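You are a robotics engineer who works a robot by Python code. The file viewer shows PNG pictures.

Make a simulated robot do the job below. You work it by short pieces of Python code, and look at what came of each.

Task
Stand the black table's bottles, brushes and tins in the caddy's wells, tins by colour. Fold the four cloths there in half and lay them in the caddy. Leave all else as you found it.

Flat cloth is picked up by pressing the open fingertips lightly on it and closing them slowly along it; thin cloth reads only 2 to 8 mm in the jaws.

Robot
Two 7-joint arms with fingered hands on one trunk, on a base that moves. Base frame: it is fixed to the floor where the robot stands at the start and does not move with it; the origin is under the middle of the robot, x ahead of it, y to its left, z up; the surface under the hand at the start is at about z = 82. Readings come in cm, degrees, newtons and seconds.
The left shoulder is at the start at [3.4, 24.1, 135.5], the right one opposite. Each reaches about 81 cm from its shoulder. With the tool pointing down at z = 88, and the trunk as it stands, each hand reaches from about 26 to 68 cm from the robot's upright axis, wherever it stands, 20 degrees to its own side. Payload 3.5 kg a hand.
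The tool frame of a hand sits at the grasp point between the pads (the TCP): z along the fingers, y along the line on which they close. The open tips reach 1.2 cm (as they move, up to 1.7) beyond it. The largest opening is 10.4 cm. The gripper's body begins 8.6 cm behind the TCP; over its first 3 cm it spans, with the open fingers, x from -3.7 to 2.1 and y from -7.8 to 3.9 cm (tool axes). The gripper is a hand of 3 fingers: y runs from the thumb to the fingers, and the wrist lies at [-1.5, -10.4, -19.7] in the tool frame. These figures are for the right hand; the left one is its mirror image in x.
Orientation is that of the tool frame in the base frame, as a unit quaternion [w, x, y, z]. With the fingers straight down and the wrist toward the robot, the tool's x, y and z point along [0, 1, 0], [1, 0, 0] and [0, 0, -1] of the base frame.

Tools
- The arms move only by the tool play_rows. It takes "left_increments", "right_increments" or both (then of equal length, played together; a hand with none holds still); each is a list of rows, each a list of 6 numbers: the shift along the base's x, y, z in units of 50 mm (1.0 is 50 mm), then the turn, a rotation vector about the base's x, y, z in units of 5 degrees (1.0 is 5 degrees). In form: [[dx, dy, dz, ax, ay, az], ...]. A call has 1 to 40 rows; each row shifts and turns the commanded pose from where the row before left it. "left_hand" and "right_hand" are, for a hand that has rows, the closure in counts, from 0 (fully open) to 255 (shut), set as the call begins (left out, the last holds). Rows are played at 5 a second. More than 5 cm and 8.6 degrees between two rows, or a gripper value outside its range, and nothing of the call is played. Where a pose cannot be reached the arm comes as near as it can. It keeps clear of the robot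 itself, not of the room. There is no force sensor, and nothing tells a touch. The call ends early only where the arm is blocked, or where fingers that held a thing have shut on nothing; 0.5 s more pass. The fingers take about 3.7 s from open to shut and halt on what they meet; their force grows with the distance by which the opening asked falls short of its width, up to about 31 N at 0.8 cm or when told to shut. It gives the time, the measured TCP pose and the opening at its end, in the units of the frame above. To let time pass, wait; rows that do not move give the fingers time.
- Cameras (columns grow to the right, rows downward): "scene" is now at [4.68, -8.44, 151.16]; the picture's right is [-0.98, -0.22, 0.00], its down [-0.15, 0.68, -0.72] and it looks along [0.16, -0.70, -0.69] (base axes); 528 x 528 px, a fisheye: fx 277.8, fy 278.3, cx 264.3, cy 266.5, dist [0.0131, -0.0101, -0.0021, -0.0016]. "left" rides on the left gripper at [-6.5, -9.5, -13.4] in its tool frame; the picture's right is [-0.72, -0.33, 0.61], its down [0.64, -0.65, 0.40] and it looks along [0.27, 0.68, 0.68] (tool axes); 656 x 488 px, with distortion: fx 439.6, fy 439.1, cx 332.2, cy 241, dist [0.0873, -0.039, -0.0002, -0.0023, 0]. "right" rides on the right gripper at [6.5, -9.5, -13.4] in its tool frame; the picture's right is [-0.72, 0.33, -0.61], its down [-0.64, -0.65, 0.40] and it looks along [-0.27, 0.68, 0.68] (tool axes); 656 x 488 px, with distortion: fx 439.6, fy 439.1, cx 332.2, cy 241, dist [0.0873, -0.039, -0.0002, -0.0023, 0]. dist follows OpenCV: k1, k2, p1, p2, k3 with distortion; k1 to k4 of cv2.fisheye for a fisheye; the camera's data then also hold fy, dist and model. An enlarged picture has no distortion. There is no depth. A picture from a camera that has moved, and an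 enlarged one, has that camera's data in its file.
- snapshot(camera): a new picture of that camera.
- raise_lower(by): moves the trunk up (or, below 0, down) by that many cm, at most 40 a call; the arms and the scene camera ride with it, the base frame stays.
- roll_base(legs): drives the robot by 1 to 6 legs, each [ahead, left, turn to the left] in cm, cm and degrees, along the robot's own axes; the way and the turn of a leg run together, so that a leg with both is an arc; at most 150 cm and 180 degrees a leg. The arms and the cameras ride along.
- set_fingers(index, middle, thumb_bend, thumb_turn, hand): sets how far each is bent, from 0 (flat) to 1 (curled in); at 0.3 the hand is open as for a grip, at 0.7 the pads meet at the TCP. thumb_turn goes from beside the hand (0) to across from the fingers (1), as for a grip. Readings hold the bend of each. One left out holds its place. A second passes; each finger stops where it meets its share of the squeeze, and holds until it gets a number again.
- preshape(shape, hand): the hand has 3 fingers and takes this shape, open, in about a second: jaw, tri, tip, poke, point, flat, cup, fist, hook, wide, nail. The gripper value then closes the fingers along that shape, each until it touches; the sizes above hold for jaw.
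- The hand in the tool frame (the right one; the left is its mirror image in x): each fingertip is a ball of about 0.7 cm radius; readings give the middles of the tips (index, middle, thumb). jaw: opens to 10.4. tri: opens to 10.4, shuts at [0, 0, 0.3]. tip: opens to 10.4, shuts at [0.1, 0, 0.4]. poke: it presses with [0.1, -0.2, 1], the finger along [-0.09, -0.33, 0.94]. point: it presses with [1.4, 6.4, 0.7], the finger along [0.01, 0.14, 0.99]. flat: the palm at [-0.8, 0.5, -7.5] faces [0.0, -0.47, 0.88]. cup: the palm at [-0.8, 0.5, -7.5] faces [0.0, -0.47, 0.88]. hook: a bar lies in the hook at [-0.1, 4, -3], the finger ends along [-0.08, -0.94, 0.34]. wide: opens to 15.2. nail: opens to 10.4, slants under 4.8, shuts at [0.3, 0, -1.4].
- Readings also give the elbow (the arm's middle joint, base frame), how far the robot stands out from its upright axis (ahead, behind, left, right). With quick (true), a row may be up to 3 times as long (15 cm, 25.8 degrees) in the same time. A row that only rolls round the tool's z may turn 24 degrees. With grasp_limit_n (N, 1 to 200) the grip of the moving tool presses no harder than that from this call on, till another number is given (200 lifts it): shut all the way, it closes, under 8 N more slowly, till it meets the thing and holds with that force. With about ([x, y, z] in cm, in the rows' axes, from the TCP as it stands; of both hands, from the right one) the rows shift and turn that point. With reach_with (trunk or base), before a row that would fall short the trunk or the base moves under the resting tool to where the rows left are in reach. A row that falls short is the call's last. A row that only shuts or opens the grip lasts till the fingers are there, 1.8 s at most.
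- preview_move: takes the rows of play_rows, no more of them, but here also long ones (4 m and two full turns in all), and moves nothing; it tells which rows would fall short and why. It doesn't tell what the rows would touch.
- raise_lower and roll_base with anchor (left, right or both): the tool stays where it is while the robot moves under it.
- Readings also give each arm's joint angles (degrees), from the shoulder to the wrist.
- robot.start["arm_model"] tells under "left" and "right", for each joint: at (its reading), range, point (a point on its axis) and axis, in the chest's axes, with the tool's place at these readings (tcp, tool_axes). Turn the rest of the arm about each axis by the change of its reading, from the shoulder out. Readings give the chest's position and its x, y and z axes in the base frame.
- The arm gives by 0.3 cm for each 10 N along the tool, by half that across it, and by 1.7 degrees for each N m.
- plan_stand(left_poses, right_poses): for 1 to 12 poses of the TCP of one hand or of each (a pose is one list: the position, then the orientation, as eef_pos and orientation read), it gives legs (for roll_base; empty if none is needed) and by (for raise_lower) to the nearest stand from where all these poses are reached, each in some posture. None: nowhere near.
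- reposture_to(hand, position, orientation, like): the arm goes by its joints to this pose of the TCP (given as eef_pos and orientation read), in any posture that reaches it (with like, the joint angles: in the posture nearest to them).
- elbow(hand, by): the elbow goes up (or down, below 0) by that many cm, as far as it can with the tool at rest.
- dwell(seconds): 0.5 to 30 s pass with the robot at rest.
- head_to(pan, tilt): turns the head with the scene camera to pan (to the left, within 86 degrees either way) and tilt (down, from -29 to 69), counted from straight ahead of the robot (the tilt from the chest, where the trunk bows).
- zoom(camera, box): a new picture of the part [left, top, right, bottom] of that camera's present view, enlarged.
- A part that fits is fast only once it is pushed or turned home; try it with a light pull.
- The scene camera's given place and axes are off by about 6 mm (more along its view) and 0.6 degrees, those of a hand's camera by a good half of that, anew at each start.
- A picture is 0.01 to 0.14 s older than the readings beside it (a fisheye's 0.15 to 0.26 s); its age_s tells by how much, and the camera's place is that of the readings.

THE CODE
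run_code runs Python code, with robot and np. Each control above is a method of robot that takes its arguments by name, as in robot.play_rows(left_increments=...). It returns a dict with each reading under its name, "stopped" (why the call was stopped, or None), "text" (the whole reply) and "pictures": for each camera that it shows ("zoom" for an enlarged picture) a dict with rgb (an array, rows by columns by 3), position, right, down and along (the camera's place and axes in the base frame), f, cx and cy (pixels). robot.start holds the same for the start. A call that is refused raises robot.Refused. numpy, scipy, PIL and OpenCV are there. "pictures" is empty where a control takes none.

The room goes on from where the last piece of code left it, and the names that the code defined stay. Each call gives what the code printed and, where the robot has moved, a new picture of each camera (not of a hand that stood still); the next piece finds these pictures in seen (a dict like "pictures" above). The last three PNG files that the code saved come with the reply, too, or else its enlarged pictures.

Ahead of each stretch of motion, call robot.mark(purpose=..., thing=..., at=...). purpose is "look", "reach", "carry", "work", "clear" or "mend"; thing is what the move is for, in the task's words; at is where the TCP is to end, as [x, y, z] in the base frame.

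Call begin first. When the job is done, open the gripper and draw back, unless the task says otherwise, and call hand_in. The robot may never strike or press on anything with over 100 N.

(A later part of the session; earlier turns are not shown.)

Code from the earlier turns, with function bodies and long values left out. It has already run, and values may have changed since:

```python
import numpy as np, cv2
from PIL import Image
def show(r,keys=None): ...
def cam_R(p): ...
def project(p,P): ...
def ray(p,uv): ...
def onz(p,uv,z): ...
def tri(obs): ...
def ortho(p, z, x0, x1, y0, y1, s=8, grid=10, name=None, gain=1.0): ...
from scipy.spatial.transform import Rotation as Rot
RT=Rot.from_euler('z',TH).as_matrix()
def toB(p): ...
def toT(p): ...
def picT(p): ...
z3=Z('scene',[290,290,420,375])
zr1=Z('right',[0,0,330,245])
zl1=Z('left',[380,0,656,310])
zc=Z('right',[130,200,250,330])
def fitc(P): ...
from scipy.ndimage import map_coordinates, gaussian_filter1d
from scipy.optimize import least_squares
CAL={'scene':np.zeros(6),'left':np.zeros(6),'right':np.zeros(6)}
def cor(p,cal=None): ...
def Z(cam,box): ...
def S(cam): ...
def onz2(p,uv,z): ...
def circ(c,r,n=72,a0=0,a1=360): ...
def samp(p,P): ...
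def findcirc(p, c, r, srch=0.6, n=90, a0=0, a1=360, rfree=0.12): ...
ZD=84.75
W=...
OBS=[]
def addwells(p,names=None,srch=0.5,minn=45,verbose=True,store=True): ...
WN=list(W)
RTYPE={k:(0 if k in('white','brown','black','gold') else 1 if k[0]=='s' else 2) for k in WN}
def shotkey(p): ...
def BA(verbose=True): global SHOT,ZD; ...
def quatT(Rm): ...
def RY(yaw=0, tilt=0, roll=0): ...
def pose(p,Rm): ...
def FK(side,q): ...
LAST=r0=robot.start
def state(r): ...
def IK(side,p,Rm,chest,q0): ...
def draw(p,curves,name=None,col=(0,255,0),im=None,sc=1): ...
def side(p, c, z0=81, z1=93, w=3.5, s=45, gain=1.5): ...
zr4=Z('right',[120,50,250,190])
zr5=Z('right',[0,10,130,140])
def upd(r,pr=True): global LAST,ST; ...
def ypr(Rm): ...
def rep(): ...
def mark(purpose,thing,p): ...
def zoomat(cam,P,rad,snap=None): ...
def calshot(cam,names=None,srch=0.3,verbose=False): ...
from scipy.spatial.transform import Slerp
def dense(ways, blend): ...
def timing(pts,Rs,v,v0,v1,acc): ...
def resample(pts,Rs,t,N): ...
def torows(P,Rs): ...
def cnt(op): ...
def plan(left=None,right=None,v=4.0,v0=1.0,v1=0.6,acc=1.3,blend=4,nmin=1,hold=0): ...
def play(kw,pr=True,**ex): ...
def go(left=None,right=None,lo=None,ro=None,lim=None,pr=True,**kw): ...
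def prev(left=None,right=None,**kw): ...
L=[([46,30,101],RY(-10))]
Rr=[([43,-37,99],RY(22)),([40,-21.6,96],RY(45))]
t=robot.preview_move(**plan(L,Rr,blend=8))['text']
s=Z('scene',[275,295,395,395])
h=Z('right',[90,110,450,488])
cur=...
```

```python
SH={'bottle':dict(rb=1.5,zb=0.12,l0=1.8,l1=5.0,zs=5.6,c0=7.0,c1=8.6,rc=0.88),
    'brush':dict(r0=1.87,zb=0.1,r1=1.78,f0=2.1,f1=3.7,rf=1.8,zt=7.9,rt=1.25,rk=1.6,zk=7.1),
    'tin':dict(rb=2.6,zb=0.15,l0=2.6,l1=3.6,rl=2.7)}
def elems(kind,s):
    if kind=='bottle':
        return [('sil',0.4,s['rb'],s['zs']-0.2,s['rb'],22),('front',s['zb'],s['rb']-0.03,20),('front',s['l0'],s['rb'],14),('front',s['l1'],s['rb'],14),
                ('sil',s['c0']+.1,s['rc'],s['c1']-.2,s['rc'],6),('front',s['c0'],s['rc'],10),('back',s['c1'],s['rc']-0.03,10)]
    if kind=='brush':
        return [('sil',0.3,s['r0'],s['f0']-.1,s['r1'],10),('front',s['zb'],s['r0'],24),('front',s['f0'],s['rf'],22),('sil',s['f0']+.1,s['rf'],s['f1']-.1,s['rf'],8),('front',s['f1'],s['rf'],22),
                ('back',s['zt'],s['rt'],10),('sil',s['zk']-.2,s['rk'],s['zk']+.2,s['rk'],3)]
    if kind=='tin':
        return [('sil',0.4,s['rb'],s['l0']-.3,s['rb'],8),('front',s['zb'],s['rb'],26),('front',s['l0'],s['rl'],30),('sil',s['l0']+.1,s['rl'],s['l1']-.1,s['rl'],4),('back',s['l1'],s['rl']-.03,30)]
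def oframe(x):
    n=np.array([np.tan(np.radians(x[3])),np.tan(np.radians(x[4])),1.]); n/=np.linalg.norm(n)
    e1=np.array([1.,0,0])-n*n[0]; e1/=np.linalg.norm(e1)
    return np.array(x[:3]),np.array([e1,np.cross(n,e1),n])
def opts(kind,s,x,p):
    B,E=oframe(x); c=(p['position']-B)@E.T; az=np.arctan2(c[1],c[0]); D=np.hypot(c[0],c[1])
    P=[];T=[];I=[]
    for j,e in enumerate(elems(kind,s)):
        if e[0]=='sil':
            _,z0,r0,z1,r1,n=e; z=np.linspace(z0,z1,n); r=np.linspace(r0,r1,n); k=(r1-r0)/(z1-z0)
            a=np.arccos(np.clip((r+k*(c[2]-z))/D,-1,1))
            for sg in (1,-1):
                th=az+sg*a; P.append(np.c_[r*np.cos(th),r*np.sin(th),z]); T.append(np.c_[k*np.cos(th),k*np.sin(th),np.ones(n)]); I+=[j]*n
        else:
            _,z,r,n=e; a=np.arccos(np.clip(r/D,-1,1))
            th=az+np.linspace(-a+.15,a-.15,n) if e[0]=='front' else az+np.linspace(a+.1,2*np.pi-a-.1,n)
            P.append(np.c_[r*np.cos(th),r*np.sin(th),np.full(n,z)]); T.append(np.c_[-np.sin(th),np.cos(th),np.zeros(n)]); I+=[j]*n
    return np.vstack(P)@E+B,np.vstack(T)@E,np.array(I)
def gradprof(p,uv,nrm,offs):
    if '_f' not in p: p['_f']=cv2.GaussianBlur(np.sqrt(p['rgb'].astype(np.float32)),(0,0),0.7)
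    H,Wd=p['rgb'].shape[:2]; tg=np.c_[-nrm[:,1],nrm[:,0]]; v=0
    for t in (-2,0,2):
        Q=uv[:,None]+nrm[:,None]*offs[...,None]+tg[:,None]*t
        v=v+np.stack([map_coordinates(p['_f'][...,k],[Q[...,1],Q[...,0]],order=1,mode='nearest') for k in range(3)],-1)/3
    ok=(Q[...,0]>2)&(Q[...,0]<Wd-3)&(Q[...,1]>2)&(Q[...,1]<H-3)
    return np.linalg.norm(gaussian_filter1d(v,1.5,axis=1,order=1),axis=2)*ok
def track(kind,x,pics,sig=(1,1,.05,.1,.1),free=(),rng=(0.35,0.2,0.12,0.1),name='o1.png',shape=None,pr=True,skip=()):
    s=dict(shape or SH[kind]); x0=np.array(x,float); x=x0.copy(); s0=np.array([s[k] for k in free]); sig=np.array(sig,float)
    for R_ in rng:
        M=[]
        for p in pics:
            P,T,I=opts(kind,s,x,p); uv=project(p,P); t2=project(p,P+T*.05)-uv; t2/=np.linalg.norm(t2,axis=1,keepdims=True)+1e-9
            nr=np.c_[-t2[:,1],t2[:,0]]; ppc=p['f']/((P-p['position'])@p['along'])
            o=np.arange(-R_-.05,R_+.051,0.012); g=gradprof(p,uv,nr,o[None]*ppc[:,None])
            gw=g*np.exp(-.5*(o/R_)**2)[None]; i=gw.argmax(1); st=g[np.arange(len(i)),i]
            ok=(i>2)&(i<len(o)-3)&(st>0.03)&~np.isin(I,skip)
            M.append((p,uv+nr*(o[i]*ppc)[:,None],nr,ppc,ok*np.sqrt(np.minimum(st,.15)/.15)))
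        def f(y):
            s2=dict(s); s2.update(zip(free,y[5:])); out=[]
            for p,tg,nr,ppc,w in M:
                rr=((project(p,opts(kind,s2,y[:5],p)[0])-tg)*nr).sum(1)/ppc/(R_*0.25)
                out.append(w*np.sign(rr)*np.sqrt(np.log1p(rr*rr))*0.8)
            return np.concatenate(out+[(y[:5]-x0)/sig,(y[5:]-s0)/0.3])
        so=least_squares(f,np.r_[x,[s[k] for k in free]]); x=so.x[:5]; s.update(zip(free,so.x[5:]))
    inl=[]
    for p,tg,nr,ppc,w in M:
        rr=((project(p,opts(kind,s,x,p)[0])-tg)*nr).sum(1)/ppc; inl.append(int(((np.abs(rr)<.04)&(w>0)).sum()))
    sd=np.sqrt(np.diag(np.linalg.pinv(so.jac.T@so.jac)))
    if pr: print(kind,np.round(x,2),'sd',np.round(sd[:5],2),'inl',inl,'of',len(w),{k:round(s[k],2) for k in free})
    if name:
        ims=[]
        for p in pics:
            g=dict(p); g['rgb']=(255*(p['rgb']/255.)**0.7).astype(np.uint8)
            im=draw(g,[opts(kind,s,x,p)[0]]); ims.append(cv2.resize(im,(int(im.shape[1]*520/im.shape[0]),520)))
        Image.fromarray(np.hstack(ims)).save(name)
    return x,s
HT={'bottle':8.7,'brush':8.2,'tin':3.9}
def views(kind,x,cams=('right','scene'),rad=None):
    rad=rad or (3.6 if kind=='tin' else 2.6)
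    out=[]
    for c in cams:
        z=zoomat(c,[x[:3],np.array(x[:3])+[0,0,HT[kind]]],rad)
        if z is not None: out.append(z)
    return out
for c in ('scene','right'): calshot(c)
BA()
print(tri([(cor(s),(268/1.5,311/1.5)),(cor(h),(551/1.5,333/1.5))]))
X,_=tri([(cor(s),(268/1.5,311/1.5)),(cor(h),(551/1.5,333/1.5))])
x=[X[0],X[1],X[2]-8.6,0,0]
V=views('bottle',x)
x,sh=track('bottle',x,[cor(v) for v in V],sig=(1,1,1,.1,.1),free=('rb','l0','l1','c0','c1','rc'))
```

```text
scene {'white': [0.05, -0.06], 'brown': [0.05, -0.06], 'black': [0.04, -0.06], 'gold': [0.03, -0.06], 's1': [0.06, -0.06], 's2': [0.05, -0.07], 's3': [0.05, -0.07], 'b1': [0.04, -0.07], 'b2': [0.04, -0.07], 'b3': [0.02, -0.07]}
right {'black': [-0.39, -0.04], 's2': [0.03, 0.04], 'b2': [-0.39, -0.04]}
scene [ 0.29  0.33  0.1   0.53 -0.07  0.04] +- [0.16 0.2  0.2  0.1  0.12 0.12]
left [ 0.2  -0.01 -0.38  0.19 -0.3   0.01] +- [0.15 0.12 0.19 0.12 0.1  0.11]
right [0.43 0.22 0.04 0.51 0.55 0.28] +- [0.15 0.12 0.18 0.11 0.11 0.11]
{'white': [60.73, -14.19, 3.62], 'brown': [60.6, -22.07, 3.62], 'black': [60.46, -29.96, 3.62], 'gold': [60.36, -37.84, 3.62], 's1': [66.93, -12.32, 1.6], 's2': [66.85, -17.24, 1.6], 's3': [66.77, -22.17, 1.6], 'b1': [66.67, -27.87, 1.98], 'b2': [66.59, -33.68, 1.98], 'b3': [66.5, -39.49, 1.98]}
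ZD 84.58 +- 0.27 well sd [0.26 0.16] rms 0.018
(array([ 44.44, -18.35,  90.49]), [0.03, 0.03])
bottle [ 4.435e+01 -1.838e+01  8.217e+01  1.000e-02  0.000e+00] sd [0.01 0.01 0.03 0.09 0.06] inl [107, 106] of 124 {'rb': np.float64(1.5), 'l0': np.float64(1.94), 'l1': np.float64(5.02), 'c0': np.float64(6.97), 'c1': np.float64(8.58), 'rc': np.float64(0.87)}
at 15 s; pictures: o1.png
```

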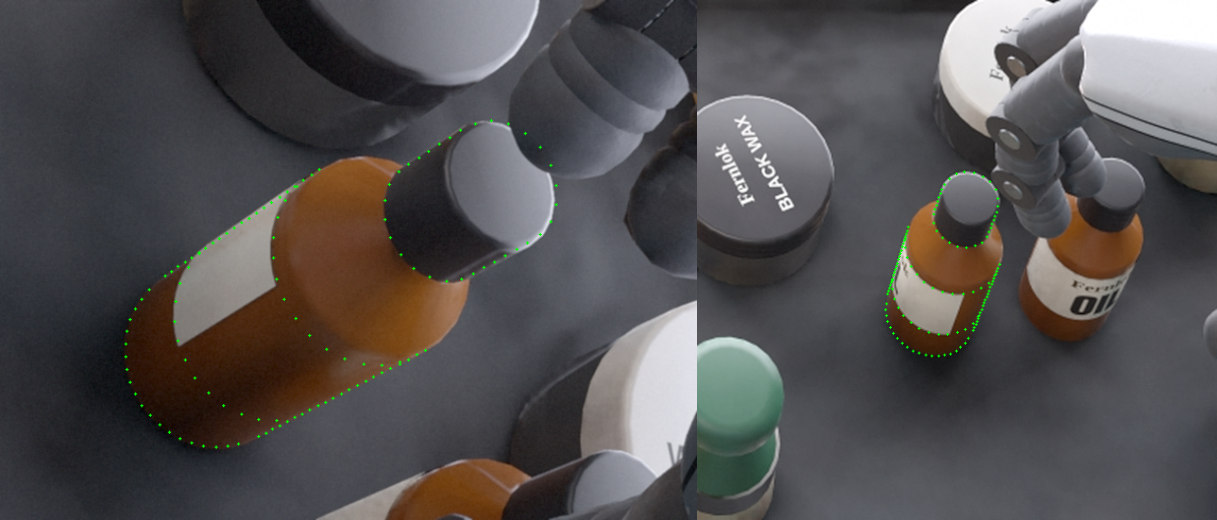

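```python
np.set_printoptions(suppress=True,linewidth=160)
kk=shotkey(OBS[-1][0]); OBS[:]=[o for o in OBS if not(shotkey(o[0])==kk and o[1]=='s2')]
HANDPOLY=np.array([(656,135),(465,112),(300,245),(295,310),(250,365),(255,415),(370,445),(525,360),(610,488),(656,488)],np.float32)
def calshot(cam,names=None,srch=0.3,verbose=False,store=True):
    p=S(cam); q=cor(p); H,Wd=p['rgb'].shape[:2]; vis=[]
    for k in (names or [k for k in WN if k not in FULL]):
        u=project(q,[W[k][0],W[k][1],ZD])[0]
        if not(0<u[0]<Wd and 0<u[1]<H): continue
        if cam=='right' and names is None and cv2.pointPolygonTest(HANDPOLY,(float(u[0]),float(u[1])),False)>=0: continue
        vis.append(k)
    if not vis: return
    zz=zoomat(cam,[[W[k][0],W[k][1],ZD] for k in vis],4.3,p)
    o=addwells(zz,vis,srch=srch,verbose=verbose,store=store)
    print(cam,{k:np.round(f['c'][:2]-W[k][:2],2).tolist()+[f['n']] for k,f in o.items()})
    return zz
FULL=set()
BA()
x,sh=track('bottle',x,[cor(v) for v in V],sig=(1,1,1,.1,.1),free=('rb','l0','l1','c0','c1','rc'),name=None)
SH['bottle']=sh; ZT=x[2]; XB1=x.copy()
Xr,_=tri([(cor(s),(77/1.5,458/1.5)),(cor(h),(305/1.5,92/1.5))]); print(Xr)
xr=[Xr[0],Xr[1],ZT,0,0]; Vr=views('brush',xr)
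xr,shr=track('brush',xr,[cor(v) for v in Vr],sig=(1,1,.05,.1,.1),free=('r0','r1','f0','f1','rf','zt','rt','rk'),name='o2.png',rng=(.5,.35,.2,.12,.1))
Xt,_=tri([(cor(s),(97/1.5,290/1.5)),(cor(h),(510/1.5,219/1.5))]); print(Xt)
xt=[Xt[0],Xt[1],ZT,0,0]; Vt=views('tin',xt)
xt,sht=track('tin',xt,[cor(v) for v in Vt],sig=(1,1,.05,.1,.1),free=('rb','l0','l1','rl'),name='o3.png',rng=(.4,.3,.2,.12,.1))
```

```text
scene [ 0.02  0.21  0.05  0.41 -0.11  0.15] +- [0.16 0.19 0.2  0.1  0.12 0.12]
left [ 0.08 -0.05 -0.07  0.17 -0.27  0.12] +- [0.14 0.12 0.19 0.11 0.1  0.11]
right [0.38 0.15 0.2  0.47 0.22 0.2 ] +- [0.14 0.12 0.17 0.11 0.09 0.1 ]
{'white': [61.39, -14.09, 3.67], 'brown': [61.28, -22.06, 3.67], 'black': [61.16, -30.03, 3.67], 'gold': [61.06, -38.0, 3.67], 's1': [67.66, -12.2, 1.61], 's2': [67.59, -17.17, 1.61], 's3': [67.52, -22.15, 1.61], 'b1': [67.44, -27.92, 2.01], 'b2': [67.37, -33.8, 2.01], 'b3': [67.29, -39.68, 2.01]}
ZD 84.19 +- 0.26 well sd [0.26 0.15] rms 0.013
bottle [ 44.64 -18.24  82.01   0.03  -0.  ] sd [0.01 0.01 0.03 0.09 0.06] inl [79, 84] of 124 {'rb': np.float64(1.5), 'l0': np.float64(2.1), 'l1': np.float64(5.13), 'c0': np.float64(6.97), 'c1': np.float64(8.71), 'rc': np.float64(0.87)}
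[ 39.13 -10.58  89.88]
brush [ 39.08 -10.59  82.04  -0.05   0.01] sd [0.01 0.01 0.03 0.09 0.08] inl [79, 87] of 120 {'r0': np.float64(1.82), 'r1': np.float64(1.79), 'f0': np.float64(2.24), 'f1': np.float64(3.64), 'rf': np.float64(1.7), 'zt': np.float64(7.65), 'rt': np.float64(1.61), 'rk': np.float64(1.57)}
[ 48.11 -12.27  85.63]
tin [ 48.23 -12.21  82.01   0.01   0.  ] sd [0.01 0.01 0.02 0.1  0.09] inl [94, 43] of 110 {'rb': np.float64(2.66), 'l0': np.float64(2.45), 'l1': np.float64(3.61), 'rl': np.float64(2.74)}
at 15 s; pictures: o2.png, o3.png
```

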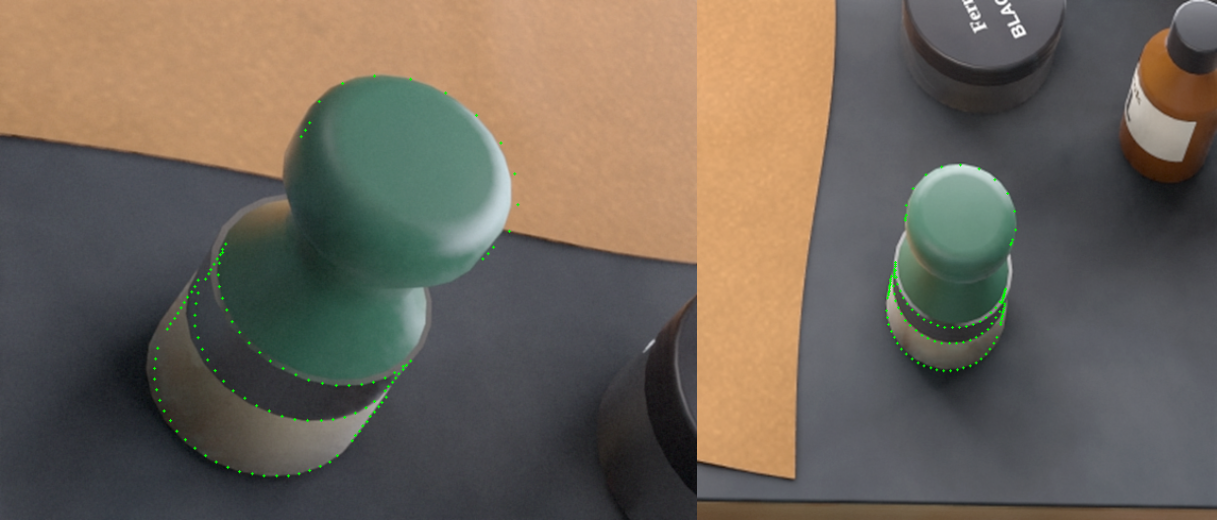

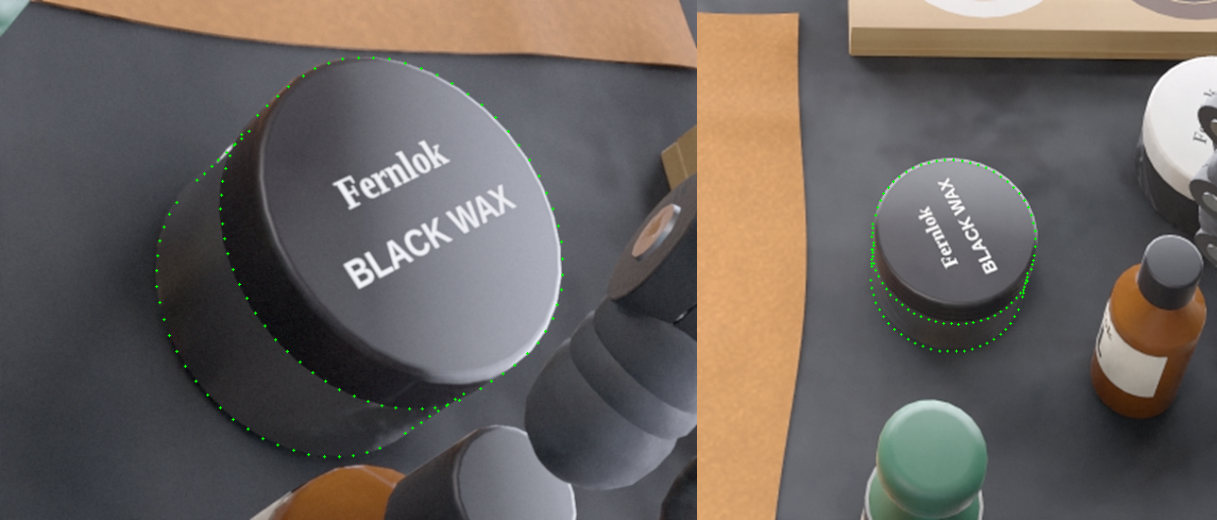

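```python
def tips(side='right'):
    p,Rm=ST[side]; return np.array(LAST[side+'_fingertips'])@Rm.T+p
def ball(p,c,r=0.7,n=30):
    d=c-p['position']; d/=np.linalg.norm(d); e=np.cross(d,[0,0,1.]); e/=np.linalg.norm(e); f=np.cross(d,e)
    th=np.linspace(0,2*np.pi,n,endpoint=False); return c+r*(np.outer(np.cos(th),e)+np.outer(np.sin(th),f))
def showtips(side='right',name='o1.png'):
    ims=[]
    for c in (side,'scene'):
        z=cor(zoomat(c,tips(side),1.8)); z['rgb']=(255*(z['rgb']/255.)**0.6).astype(np.uint8)
        im=draw(z,[ball(z,t) for t in tips(side)]); ims.append(cv2.resize(im,(int(im.shape[1]*560/im.shape[0]),560)))
    Image.fromarray(np.hstack(ims)).save(name)
showtips()
x,sh=track('bottle',[44.62,-18.24,82.05,0,0],[cor(v) for v in V],sig=(1,1,1,.1,.1),shape=dict(SH['bottle'],l0=1.94,l1=5.02,c0=6.97,c1=8.58),name='o2.png')
```

```text
bottle [ 44.63 -18.24  82.02   0.03   0.01] sd [0.01 0.01 0.02 0.08 0.06] inl [110, 62] of 124 {}
at 15 s; pictures: o1.png, o2.png
```

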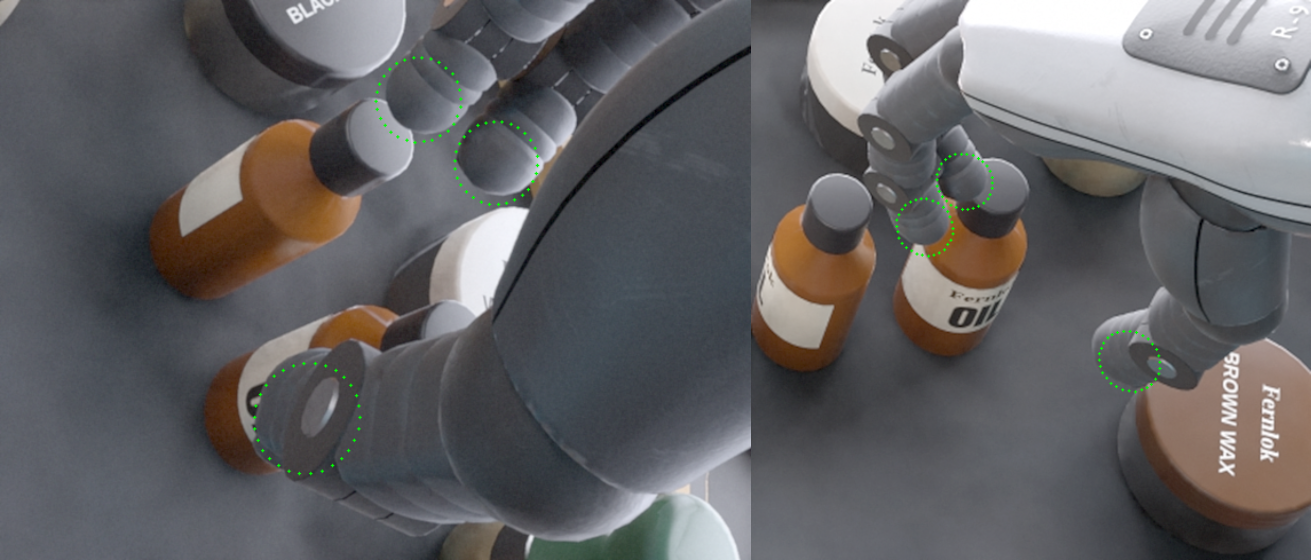

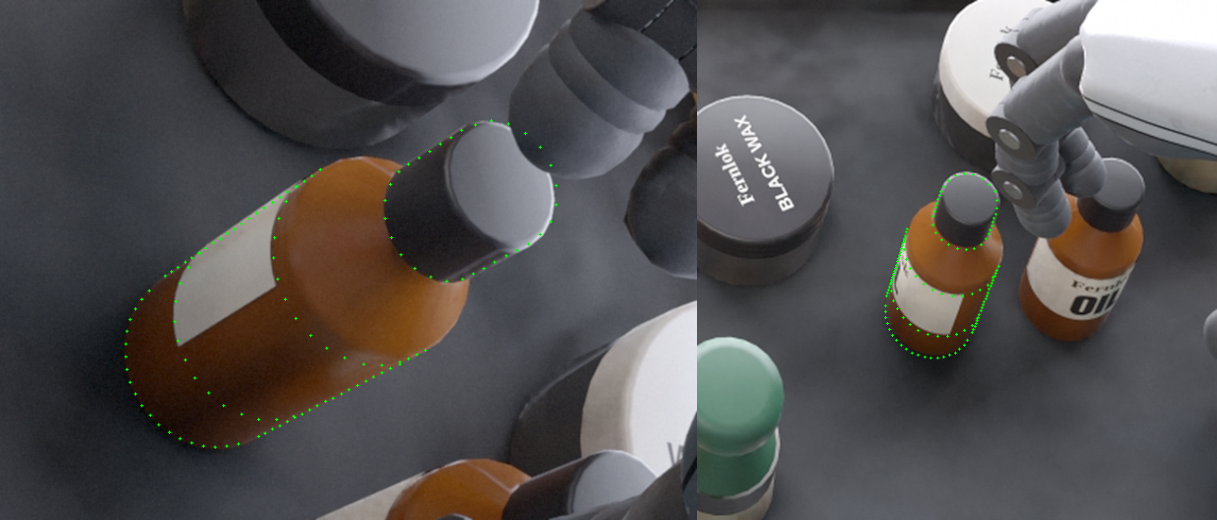

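```python
SH['bottle']=dict(SH['bottle'],l0=1.94,l1=5.02,c0=6.97,c1=8.58)
ZT=82.02
def gpose(x,h,yaw,ox=0.2,oy=0.0):
    Rm=RY(yaw); return np.array([x[0],x[1],ZT+h])+Rm[:,0]*ox+Rm[:,1]*oy,Rm
g,Rm=gpose(x,8.15,45,oy=-0.05)
mark('reach','bottle',g)
go(right=[(g+[0,0,4.5],Rm),(g,Rm)],ro=3.4,blend=2,v=2.5,v1=0.4)
print(g,LAST['right_fingertips'])
calshot('right',store=True)
V=views('bottle',x); x2,_=track('bottle',x,[cor(v) for v in V],sig=(1,1,1,.1,.1),name='o2.png')
print('in tool',(x2[:3]+[0,0,7.8]-ST['right'][0])@ST['right'][1])
```

```text
t 16.0 stopped: None
  left [ 45.97  30.02 100.9 ] [-10.2  -0.1  -0.1] open 10.36 elbow [ 12.  39. 108.] [1.6, 41.0, 11.2, 125.3, 44.7, -84.2, 6.6]
  right [ 44.49 -18.15  90.22] [44.9 -0.   0.3] open 3.39 elbow [ 19. -46. 107.] [20.0, 37.5, -41.4, 116.5, 37.1, -63.6, 4.3]
  chest [  7.46  -5.36 130.57] pitch 3.5 base [ 5.2 -5.6] -20.8 out [48.0, 24.0, 52.0, 48.0]
[ 44.45700569 -18.13359226  90.17      ] [[0.61, 2.32, 0.37], [-1.11, 2.33, 0.35], [-0.01, -2.39, 0.33]]
right {'b1': [-0.08, -0.01, 75]}
bottle [ 44.62 -18.24  82.21   0.02   0.03] sd [0.01 0.01 0.02 0.08 0.06] inl [59, 111] of 124 {}
in tool [-0.15606964  0.02529447  0.20923301]
at 16 s; pictures: scene, right, o2.png
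```

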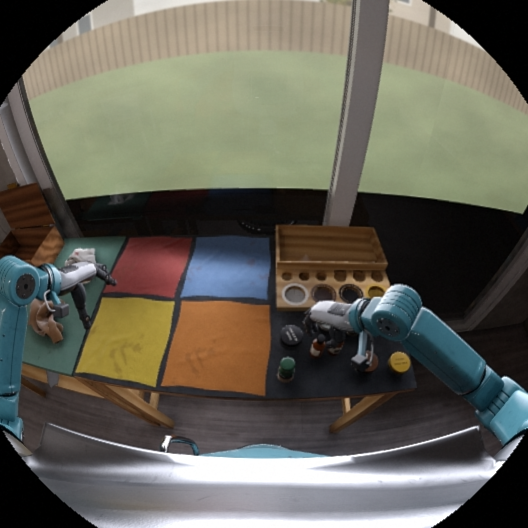

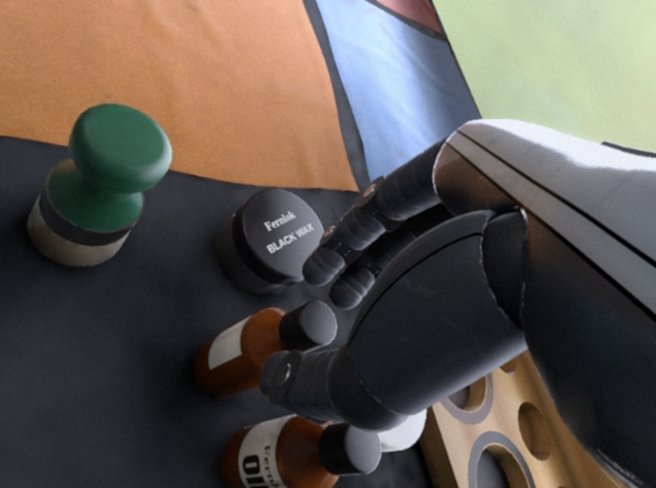

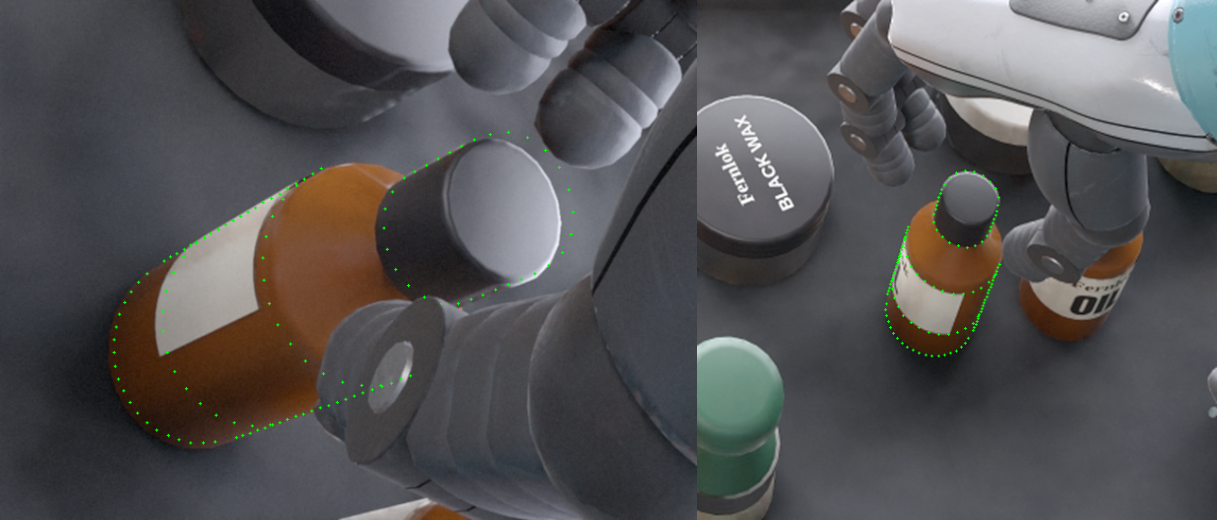

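```python
SH['tin']=dict(SH['tin'],rb=2.66,l0=2.45,l1=3.61,rl=2.74)
OBJ={'bot1':['bottle',44.62,-18.24],'bot2':['bottle',45.3,-22.65],'bot3':['bottle',51.2,-33.95],'black':['tin',48.23,-12.21],'white':['tin',52.3,-21.85],'brown':['tin',40.5,-29.8],'gold':['tin',39.6,-38.35]}
OO=[]; HH={'bottle':8.58,'tin':3.61,'brush':7.9}
def addobj(p,k,minn=55,name=None):
    kind,a,l=OBJ[k]; q=cor(p)
    x,_=track(kind,[a,l,ZT,0,0],[q],sig=(.5,.5,.5,.1,.1),pr=False,name=name,rng=(.35,.2,.12,.08))
    P,T,I=opts(kind,SH[kind],x,q); uv=project(q,P); t2=project(q,P+T*.05)-uv; t2/=np.linalg.norm(t2,axis=1,keepdims=True)
    nr=np.c_[-t2[:,1],t2[:,0]]; ppc=q['f']/((P-q['position'])@q['along']); o=np.arange(-.15,.151,.012)
    g=gradprof(q,uv,nr,o[None]*ppc[:,None]); n=int(((np.abs(o[g.argmax(1)])<.05)&(g.max(1)>.03)).sum())
    print(k,p['cam'],np.round(x[:3],2),n,'' if n>=minn else 'skip')
    if n>=minn: OO.append((p,k,project(q,[x[:3],x[:3]+[0,0,SH[kind]['c1' if kind=='bottle' else 'l1']]])))
def BA(verbose=True):
    global ZD,ZT,SHOT
    cams=['scene','left','right']
    keys=sorted({shotkey(o[0]) for o in OBS+OO}); ON=sorted({o[1] for o in OO})
    pre=[];pre2=[]
    for p,k,uv in OBS:
        uv=uv[::max(1,len(uv)//12)]
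        pre.append((cams.index(p['cam']),keys.index(shotkey(p)),np.array(p['position']),cam_R(p),ray(p,uv)@cam_R(p).T,WN.index(k),RTYPE[k]))
    for p,k,uv in OO:
        pre2.append((cams.index(p['cam']),keys.index(shotkey(p)),np.array(p['position']),cam_R(p),ray(p,uv)@cam_R(p).T,ON.index(k),0 if OBJ[k][0]=='bottle' else 1))
    n0=45+2*len(ON)
    x0=np.r_[np.concatenate([CAL[c] for c in cams]),np.array([W[k][:2] for k in WN]).ravel(),[W['white'][2],W['s1'][2],W['b1'][2]],ZD,ZT,HH['bottle'],HH['tin'],np.array([OBJ[k][1:3] for k in ON]).ravel(),np.zeros(6*len(keys))]
    sig=np.r_[[.35,.35,.5],[.35]*3,[.2,.2,.3],[.2]*3,[.2,.2,.3],[.2]*3]*1.3
    ss=np.array([([.1,.1,.1,.06,.06,.06] if k[0]=='scene' else [.04,.04,.04,.05,.05,.05]) for k in keys]).ravel()
    sc=np.array([cams.index(k[0]) for k in keys])
    def f(x):
        c=x[:18].reshape(3,6); w=x[18:38].reshape(10,2); r=x[38:41]; z=x[41]; ob=x[45:n0].reshape(-1,2); sh=x[n0:].reshape(-1,6)
        cc=c[sc]+sh; RR=Rot.from_rotvec(np.radians(cc[:,3:])).as_matrix()
        out=[x[:18]/sig,x[n0:]/ss]
        for ci,si,o,R,d,wi,ri in pre:
            o2=o+cc[si,:3]@R; dd=d@(RR[si]@R); P=o2+dd*((z-o2[2])/dd[:,2])[:,None]
            out.append((np.linalg.norm(P[:,:2]-w[wi],axis=1)-r[ri])/0.035)
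        for ci,si,o,R,d,oi,hi in pre2:
            o2=o+cc[si,:3]@R; dd=d@(RR[si]@R); zz=np.array([x[42],x[42]+x[43+hi]]); P=o2+dd*((zz-o2[2])/dd[:,2])[:,None]
            out.append((P[:,:2]-ob[oi]).ravel()/0.04)
        return np.concatenate(out)
    s=least_squares(f,x0,loss='soft_l1',f_scale=1.5)
    x=s.x; sd=np.sqrt(np.diag(np.linalg.pinv(s.jac.T@s.jac)))
    for i,c in enumerate(cams): CAL[c]=x[6*i:6*i+6].copy()
    for i,k in enumerate(WN): W[k]=[x[18+2*i],x[19+2*i],x[38+RTYPE[k]]]
    for i,k in enumerate(ON): OBJ[k][1:3]=x[45+2*i:47+2*i].tolist()
    ZD,ZT,HH['bottle'],HH['tin']=x[41:45]; SHOT={k:x[n0+6*i:n0+6+6*i] for i,k in enumerate(keys)}
    if verbose:
        for i,c in enumerate(cams): print(c,np.round(CAL[c],2),'+-',np.round(sd[6*i:6*i+6],2))
        print({k:np.round(v,2).tolist() for k,v in W.items()}); print({k:np.round(OBJ[k][1:3],2).tolist() for k in ON})
        print('ZD,ZT,H',np.round(x[41:45],2),'+-',np.round(sd[41:45],2),'well sd',np.round(sd[18:20],2),'obj rms',np.round(np.std(s.fun[-4*len(pre2):])*0.04,3),'shot max',np.round(np.abs(x[n0:]/ss).max(),1))
V14=[o for o in Vt]
for p in V: addobj(p,'bot1')
addobj(h,'bot1'); addobj(h,'black'); addobj(Vt[1],'black',45); addobj(s,'bot2'); addobj(s,'brown',45)
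addobj(views('tin',[48.23,-12.21,ZT],('right',))[0],'black')
addobj(views('bottle',[45.3,-22.65,ZT],('right',))[0],'bot2')
for k in ('bot2','bot3','white','brown','gold','black'): addobj(z3,k,45)
addobj(zr5,'bot2'); addobj(zr5,'white'); addobj(zr4,'bot3'); addobj(zr1,'brown'); addobj(zc,'gold'); addobj(zl1,'black'); addobj(zl1,'white')
BA()
```

```text
bot1 right [ 44.59 -18.25  82.04] 96 
bot1 scene [ 44.75 -18.3   81.95] 108 
bot1 right [ 44.66 -18.16  81.92] 71 
black right [ 48.16 -12.23  82.11] 83 
black scene [ 48.36 -12.28  81.92] 86 
bot2 scene [ 45.1  -22.82  82.22] 93 
brown scene [ 40.42 -30.04  82.13] 74 
black right [ 48.19 -12.22  82.03] 84 
bot2 right [ 45.1  -22.81  82.  ] 75 
bot2 scene [ 45.33 -22.85  81.79] 83 
bot3 scene [ 51.67 -34.49  81.29] 98 
white scene [ 52.18 -21.82  82.41] 82 
brown scene [ 40.47 -30.01  82.05] 88 
gold scene [ 39.37 -38.6   82.09] 86 
black scene [ 48.24 -12.17  82.13] 78 
bot2 right [ 45.24 -22.74  81.96] 85 
white right [ 52.34 -22.    82.15] 79 
bot3 right [ 51.24 -34.16  82.  ] 87 
brown right [ 40.33 -30.06  82.21] 89 
gold right [ 39.27 -38.67  82.17] 96 
black left [ 48.21 -12.21  82.14] 75 
white left [ 52.2  -21.9   82.28] 81 
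scene [ 0.09  0.22 -0.04  0.43 -0.09  0.13] +- [0.13 0.21 0.21 0.09 0.13 0.14]
left [ 0.12 -0.08 -0.14  0.19 -0.27  0.09] +- [0.17 0.13 0.2  0.13 0.12 0.13]
right [0.45 0.23 0.23 0.46 0.26 0.19] +- [0.16 0.13 0.2  0.12 0.1  0.12]
{'white': [61.39, -14.14, 3.67], 'brown': [61.27, -22.12, 3.67], 'black': [61.15, -30.1, 3.67], 'gold': [61.05, -38.08, 3.67], 's1': [67.66, -12.25, 1.61], 's2': [67.59, -17.23, 1.61], 's3': [67.52, -22.21, 1.61], 'b1': [67.44, -27.99, 2.01], 'b2': [67.36, -33.87, 2.01], 'b3': [67.28, -39.75, 2.01]}
{'black': [48.25, -12.28], 'bot1': [44.65, -18.29], 'bot2': [45.14, -22.88], 'bot3': [51.14, -34.24], 'brown': [40.39, -30.11], 'gold': [39.3, -38.75], 'white': [52.37, -22.06]}
ZD,ZT,H [84.16 82.04  8.56  3.62] +- [0.28 0.29 0.04 0.03] well sd [0.22 0.17] obj rms 0.012 shot max 0.8
at 16 s; pictures: 074_zoom.png, 076_zoom.png
```

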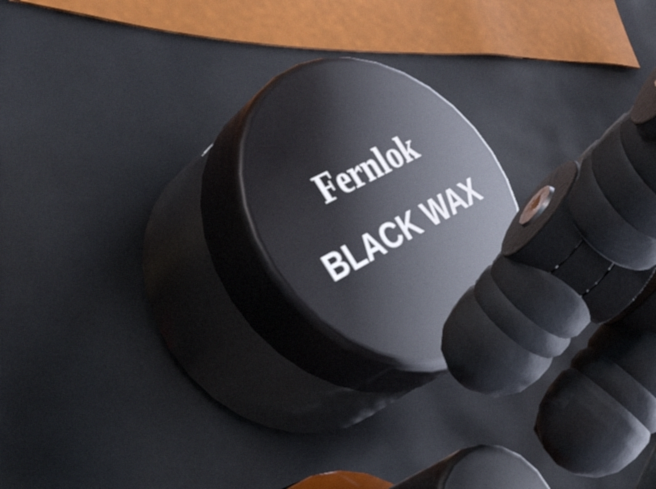

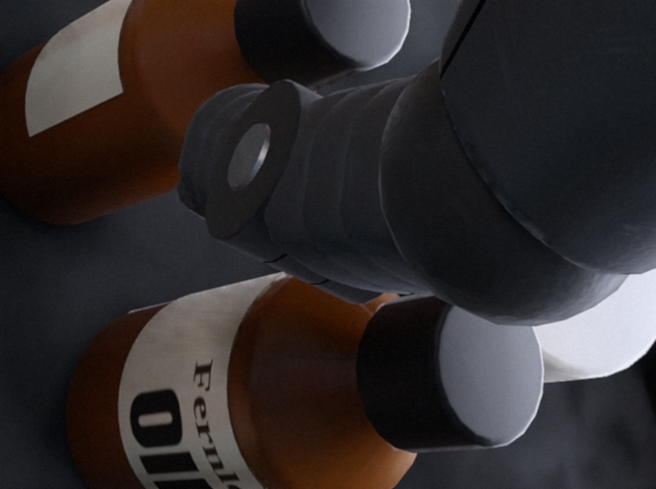

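```python
def grip(side='right',op=0,lim=None,n=1,pr=True):
    ex={side+'_hand':cnt(op),side+'_increments':[[0.]*6]*n}
    if lim is not None: ex['grasp_limit_n']=lim
    return upd(robot.play_rows(**ex),pr)
mark('reach','bottle',ST['right'][0])
grip('right',0,lim=10)
print(LAST['right_fingertips'])
x=np.array([44.65,-18.29,ZT,0,0])
V=views('bottle',x); x2,_=track('bottle',x,[cor(v) for v in V],sig=(1,1,1,3,3),name='o2.png')
```

```text
t 17.8 stopped: None
  left [ 45.97  30.02 100.9 ] [-10.2  -0.1  -0.1] open 10.36 elbow [ 12.  39. 108.] [1.6, 41.0, 11.2, 125.3, 44.7, -84.2, 6.6]
  right [ 44.5  -18.16  90.21] [44.8 -0.1  0.1] open 1.01 elbow [ 19. -46. 107.] [20.0, 37.6, -41.4, 116.5, 37.0, -63.6, 4.3]
  chest [  7.45  -5.36 130.57] pitch 3.5 base [ 5.2 -5.6] -20.8 out [48.0, 24.0, 52.0, 48.0]
[[0.57, 1.14, 0.29], [-1.04, 1.04, 0.44], [0.11, -1.53, 0.35]]
bottle [ 44.65 -18.3   82.06   0.45   0.25] sd [0.01 0.01 0.02 0.1  0.08] inl [98, 111] of 124 {}
at 18 s; pictures: scene, right, o2.png
```

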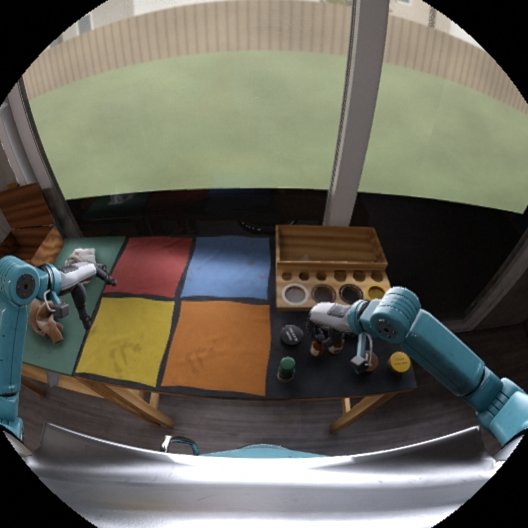

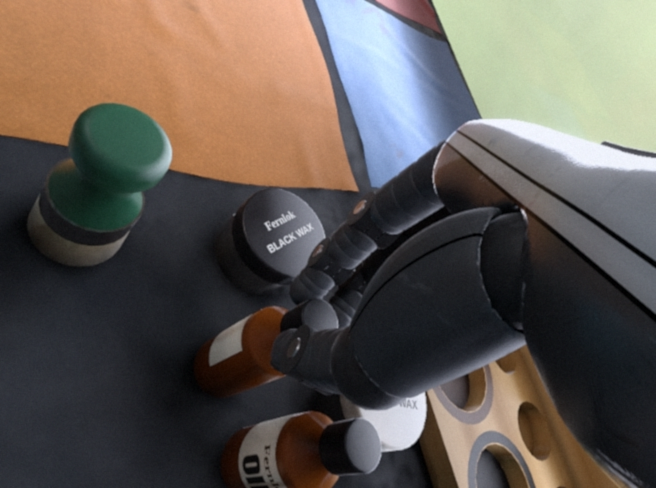

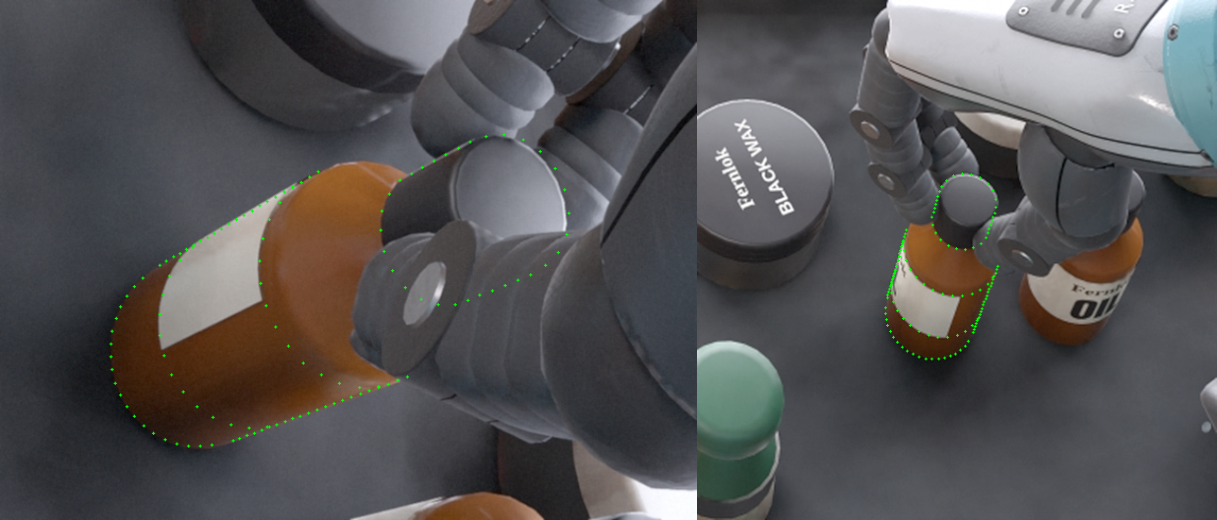

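```python
def intool(x):
    B,E=oframe(x); p,Rm=ST['right']; return (B-p)@Rm,E[2]@Rm
def inworld(h):
    p,Rm=ST['right']; B=p+Rm@h[0]; n=Rm@h[1]
    return np.r_[B,np.degrees(np.arctan(n[:2]/n[2]))]
def target(h,B,Rm,upright=True):
    if upright:
        n=Rm@h[1]; ax=np.cross(n,[0,0,1.]); Rm=Rot.from_rotvec(ax).as_matrix()@Rm
    return np.array(B)-Rm@h[0],Rm
def register(p,names,srch=0.25,store=True):
    # correct this one picture so that the well rims in it fit the caddy model
    q=cor(p); fs={}
    for k in names:
        uv=project(q,[W[k][0],W[k][1],ZD])[0]; H,Wd=p['rgb'].shape[:2]
        if not(0<uv[0]<Wd and 0<uv[1]<H): continue
        f=findcirc(q,[W[k][0],W[k][1],ZD],W[k][2],srch=srch,rfree=0.05)
        if f is not None and f['n']>=35: fs[k]=f
    print(' reg',p['cam'],{k:np.round(f['c'][:2]-W[k][:2],2).tolist()+[f['n']] for k,f in fs.items()})
    if not fs: return np.zeros(3)
    d=np.median([f['c'][:2]-W[k][:2] for k,f in fs.items()],axis=0)
    if store:
        for k,f in fs.items():
            if np.linalg.norm(f['c'][:2]-W[k][:2]-d)<0.08 and f['n']>=45: OBS.append((p,k,project(q,f['P'])))
    return np.r_[d,0]
def measure(kind,h,well,regs,name='o2.png',sig=(.5,.5,.15,3,3),store=True,rng=(.3,.2,.12,.08)):
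    x=inworld(h); pics=[]
    for c in ('right','scene'):
        sn=S(c); ws=regs[c]
        zz=zoomat(c,[[W[k][0],W[k][1],ZD] for k in ws],max(W[k][2] for k in ws)+.6,sn) if ws else None
        d=register(zz,ws,store=store) if zz is not None else np.zeros(3)
        v=cor(zoomat(c,[x[:3]-[0,0,1],x[:3]+[0,0,HT[kind]]],3.8 if kind=='tin' else 2.8,sn)); v['position']=v['position']-d; pics.append(v)
    x2,_=track(kind,x,pics,sig=sig,name=None,rng=rng)
    ims=[]
    for p in pics:
        g=dict(p); g['rgb']=(255*(p['rgb']/255.)**0.7).astype(np.uint8)
        im=draw(g,[opts(kind,SH[kind],x2,p)[0]]); im=draw(g,[circ([W[well][0],W[well][1],ZD],W[well][2] if kind!='tin' else 2.89,40)],im=im,col=(255,0,0))
        ims.append(cv2.resize(im,(int(im.shape[1]*560/im.shape[0]),560)))
    Image.fromarray(np.hstack(ims)).save(name)
    print('pred',np.round(x,2),'off well',np.round(x2[:2]-W[well][:2],2),'above deck',round(x2[2]-ZD,2))
    return x2
H=intool(x2); print(H)
p0,Rm0=ST['right']
tp,tR=target(H,[W['s1'][0],W['s1'][1],ZD+1.0],RY(45))
mark('carry','bottle',tp-[0,0,2.5])
go(right=[(p0+[0,0,6.5],Rm0),(np.r_[tp[:2],p0[2]+6.5],tR),(tp,tR)],blend=3,v=3.5,v1=0.4)
xm=measure('bottle',H,'s1',{'right':['white'],'scene':['white','s2','s3','brown']})
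```

```text
(array([-0.22115615,  0.01705587,  8.15252721]), array([-0.00072874,  0.00757857, -0.99997102]))
t 20.6 stopped: None
  left [ 45.97  30.03 100.89] [-10.2  -0.1  -0.1] open 10.36 elbow [ 12.  39. 108.] [1.6, 41.0, 11.2, 125.3, 44.7, -84.2, 6.6]
  right [ 67.45 -12.14  93.22] [45.4  0.5 -0.2] open 1.08 elbow [ 35. -31. 114.] [57.5, 6.6, -42.5, 48.6, 51.0, -56.6, -24.5]
  chest [  7.46  -5.34 130.57] pitch 3.5 base [ 5.2 -5.6] -20.8 out [67.0, 24.0, 52.0, 33.0]
 reg right {'white': [0.11, 0.03, 44]}
 reg scene {'white': [0.02, -0.01, 90], 's2': [0.01, -0.01, 86], 's3': [0.01, -0.0, 77], 'brown': [0.01, 0.0, 90]}
bottle [ 67.39 -12.27  85.52   0.96  -0.21] sd [0.01 0.01 0.02 0.15 0.08] inl [89, 79] of 124 {}
pred [ 67.7  -12.25  85.07  -0.19   0.04] off well [-0.27 -0.03] above deck 1.35
at 21 s; pictures: scene, right, o2.png
```

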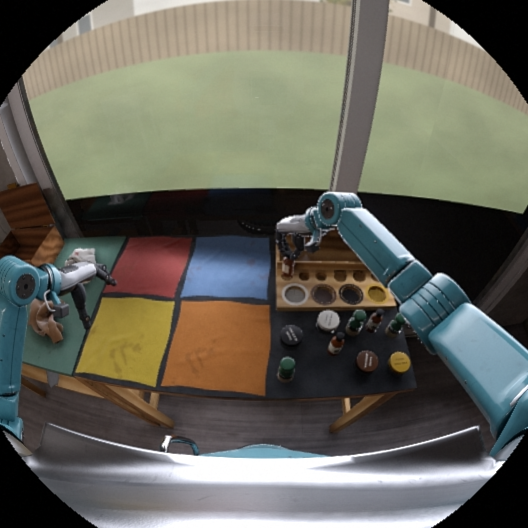

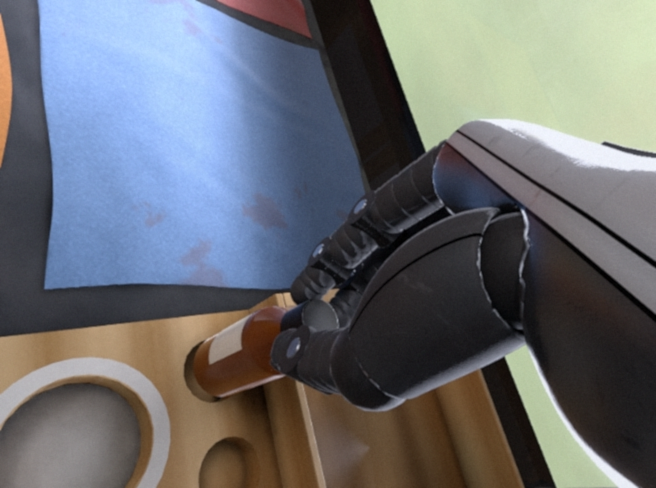

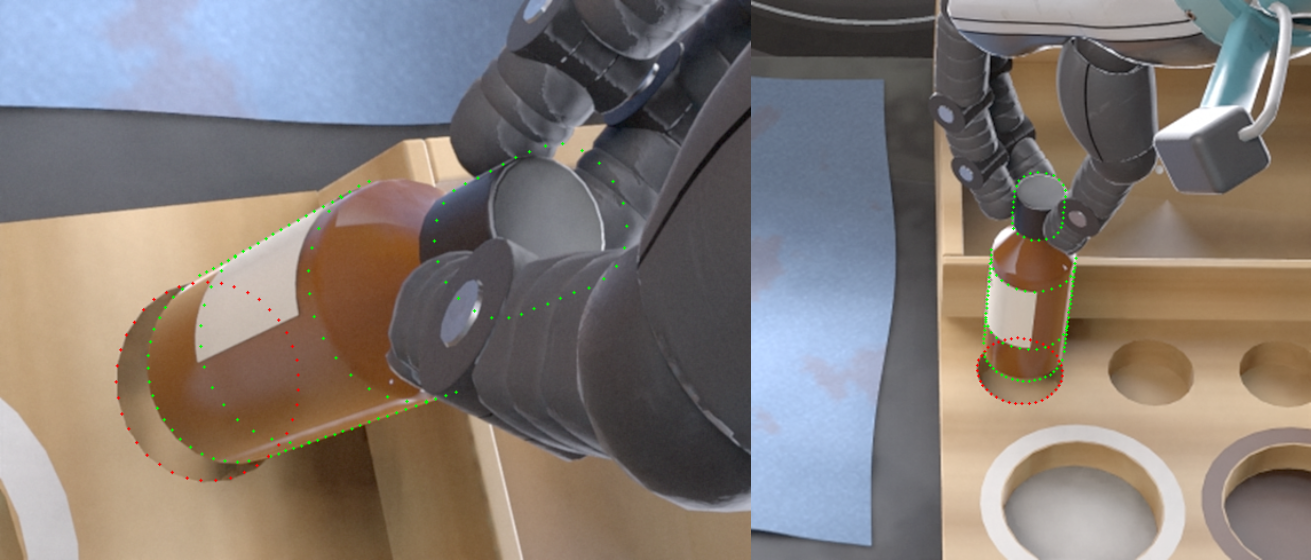

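```python
zz=Z('right',[0,320,330,488]); q=cor(zz)
for k,r_ in (('white',3.67),('s2',1.61),('s1',1.61)):
    f=findcirc(q,[W[k][0],W[k][1],ZD],r_,srch=0.25,rfree=0.03,n=120); print(k,np.round(f['c'][:2]-W[k][:2],2),round(f['r'],2),f['n'])
    if k!='s1': OBS.append((zz,k,project(q,f['P'])))
BA()
x=inworld(H); V=views('bottle',x)
print('pred',np.round(x,2))
for v in V:
    xx,_=track('bottle',x,[cor(v)],sig=(.5,.5,.02,1,1),name='o_%s.png'%v['cam'],rng=(.2,.12,.08)); print(v['cam'],np.round(xx[:2]-W['s1'][:2],2),np.round(xx[2]-ZD,2),intool(xx))
```

```text
white [0.11 0.03] 3.68 59
s2 [0.12 0.03] 1.62 63
s1 [0.12 0.02] 1.62 67
scene [ 0.05  0.17 -0.1   0.41 -0.07  0.13] +- [0.11 0.19 0.2  0.08 0.1  0.1 ]
left [ 0.09 -0.08 -0.09  0.19 -0.24  0.09] +- [0.16 0.12 0.18 0.1  0.1  0.09]
right [0.46 0.24 0.28 0.44 0.24 0.17] +- [0.16 0.13 0.18 0.08 0.08 0.08]
{'white': [61.55, -14.11, 3.68], 'brown': [61.43, -22.11, 3.68], 'black': [61.31, -30.11, 3.68], 'gold': [61.2, -38.11, 3.68], 's1': [67.84, -12.21, 1.62], 's2': [67.77, -17.2, 1.62], 's3': [67.7, -22.2, 1.62], 'b1': [67.62, -28.0, 2.02], 'b2': [67.54, -33.9, 2.02], 'b3': [67.46, -39.79, 2.02]}
{'black': [48.37, -12.24], 'bot1': [44.75, -18.27], 'bot2': [45.25, -22.87], 'bot3': [51.26, -34.26], 'brown': [40.48, -30.13], 'gold': [39.39, -38.79], 'white': [52.5, -22.05]}
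ZD,ZT,H [84.06 81.94  8.58  3.63] +- [0.25 0.26 0.03 0.02] well sd [0.13 0.11] obj rms 0.012 shot max 0.9
pred [ 67.7  -12.25  85.07  -0.19   0.04]
bottle [ 67.73 -12.22  85.08  -0.52  -0.4 ] sd [0.01 0.01 0.02 0.14 0.1 ] inl [97] of 124 {}
right [-0.12 -0.01] 1.02 (array([-0.22626902,  0.05796586,  8.14217643]), array([-0.00205239, -0.00196357, -0.99999597]))
bottle [ 67.96 -12.24  85.07   0.37  -0.88] sd [0.02 0.01 0.02 0.15 0.1 ] inl [99] of 124 {}
scene [ 0.12 -0.03] 1.01 (array([-0.40843377,  0.20903567,  8.14881103]), array([-0.01887792,  0.00297   , -0.99981738]))
at 21 s; pictures: o_right.png, o_scene.png
```

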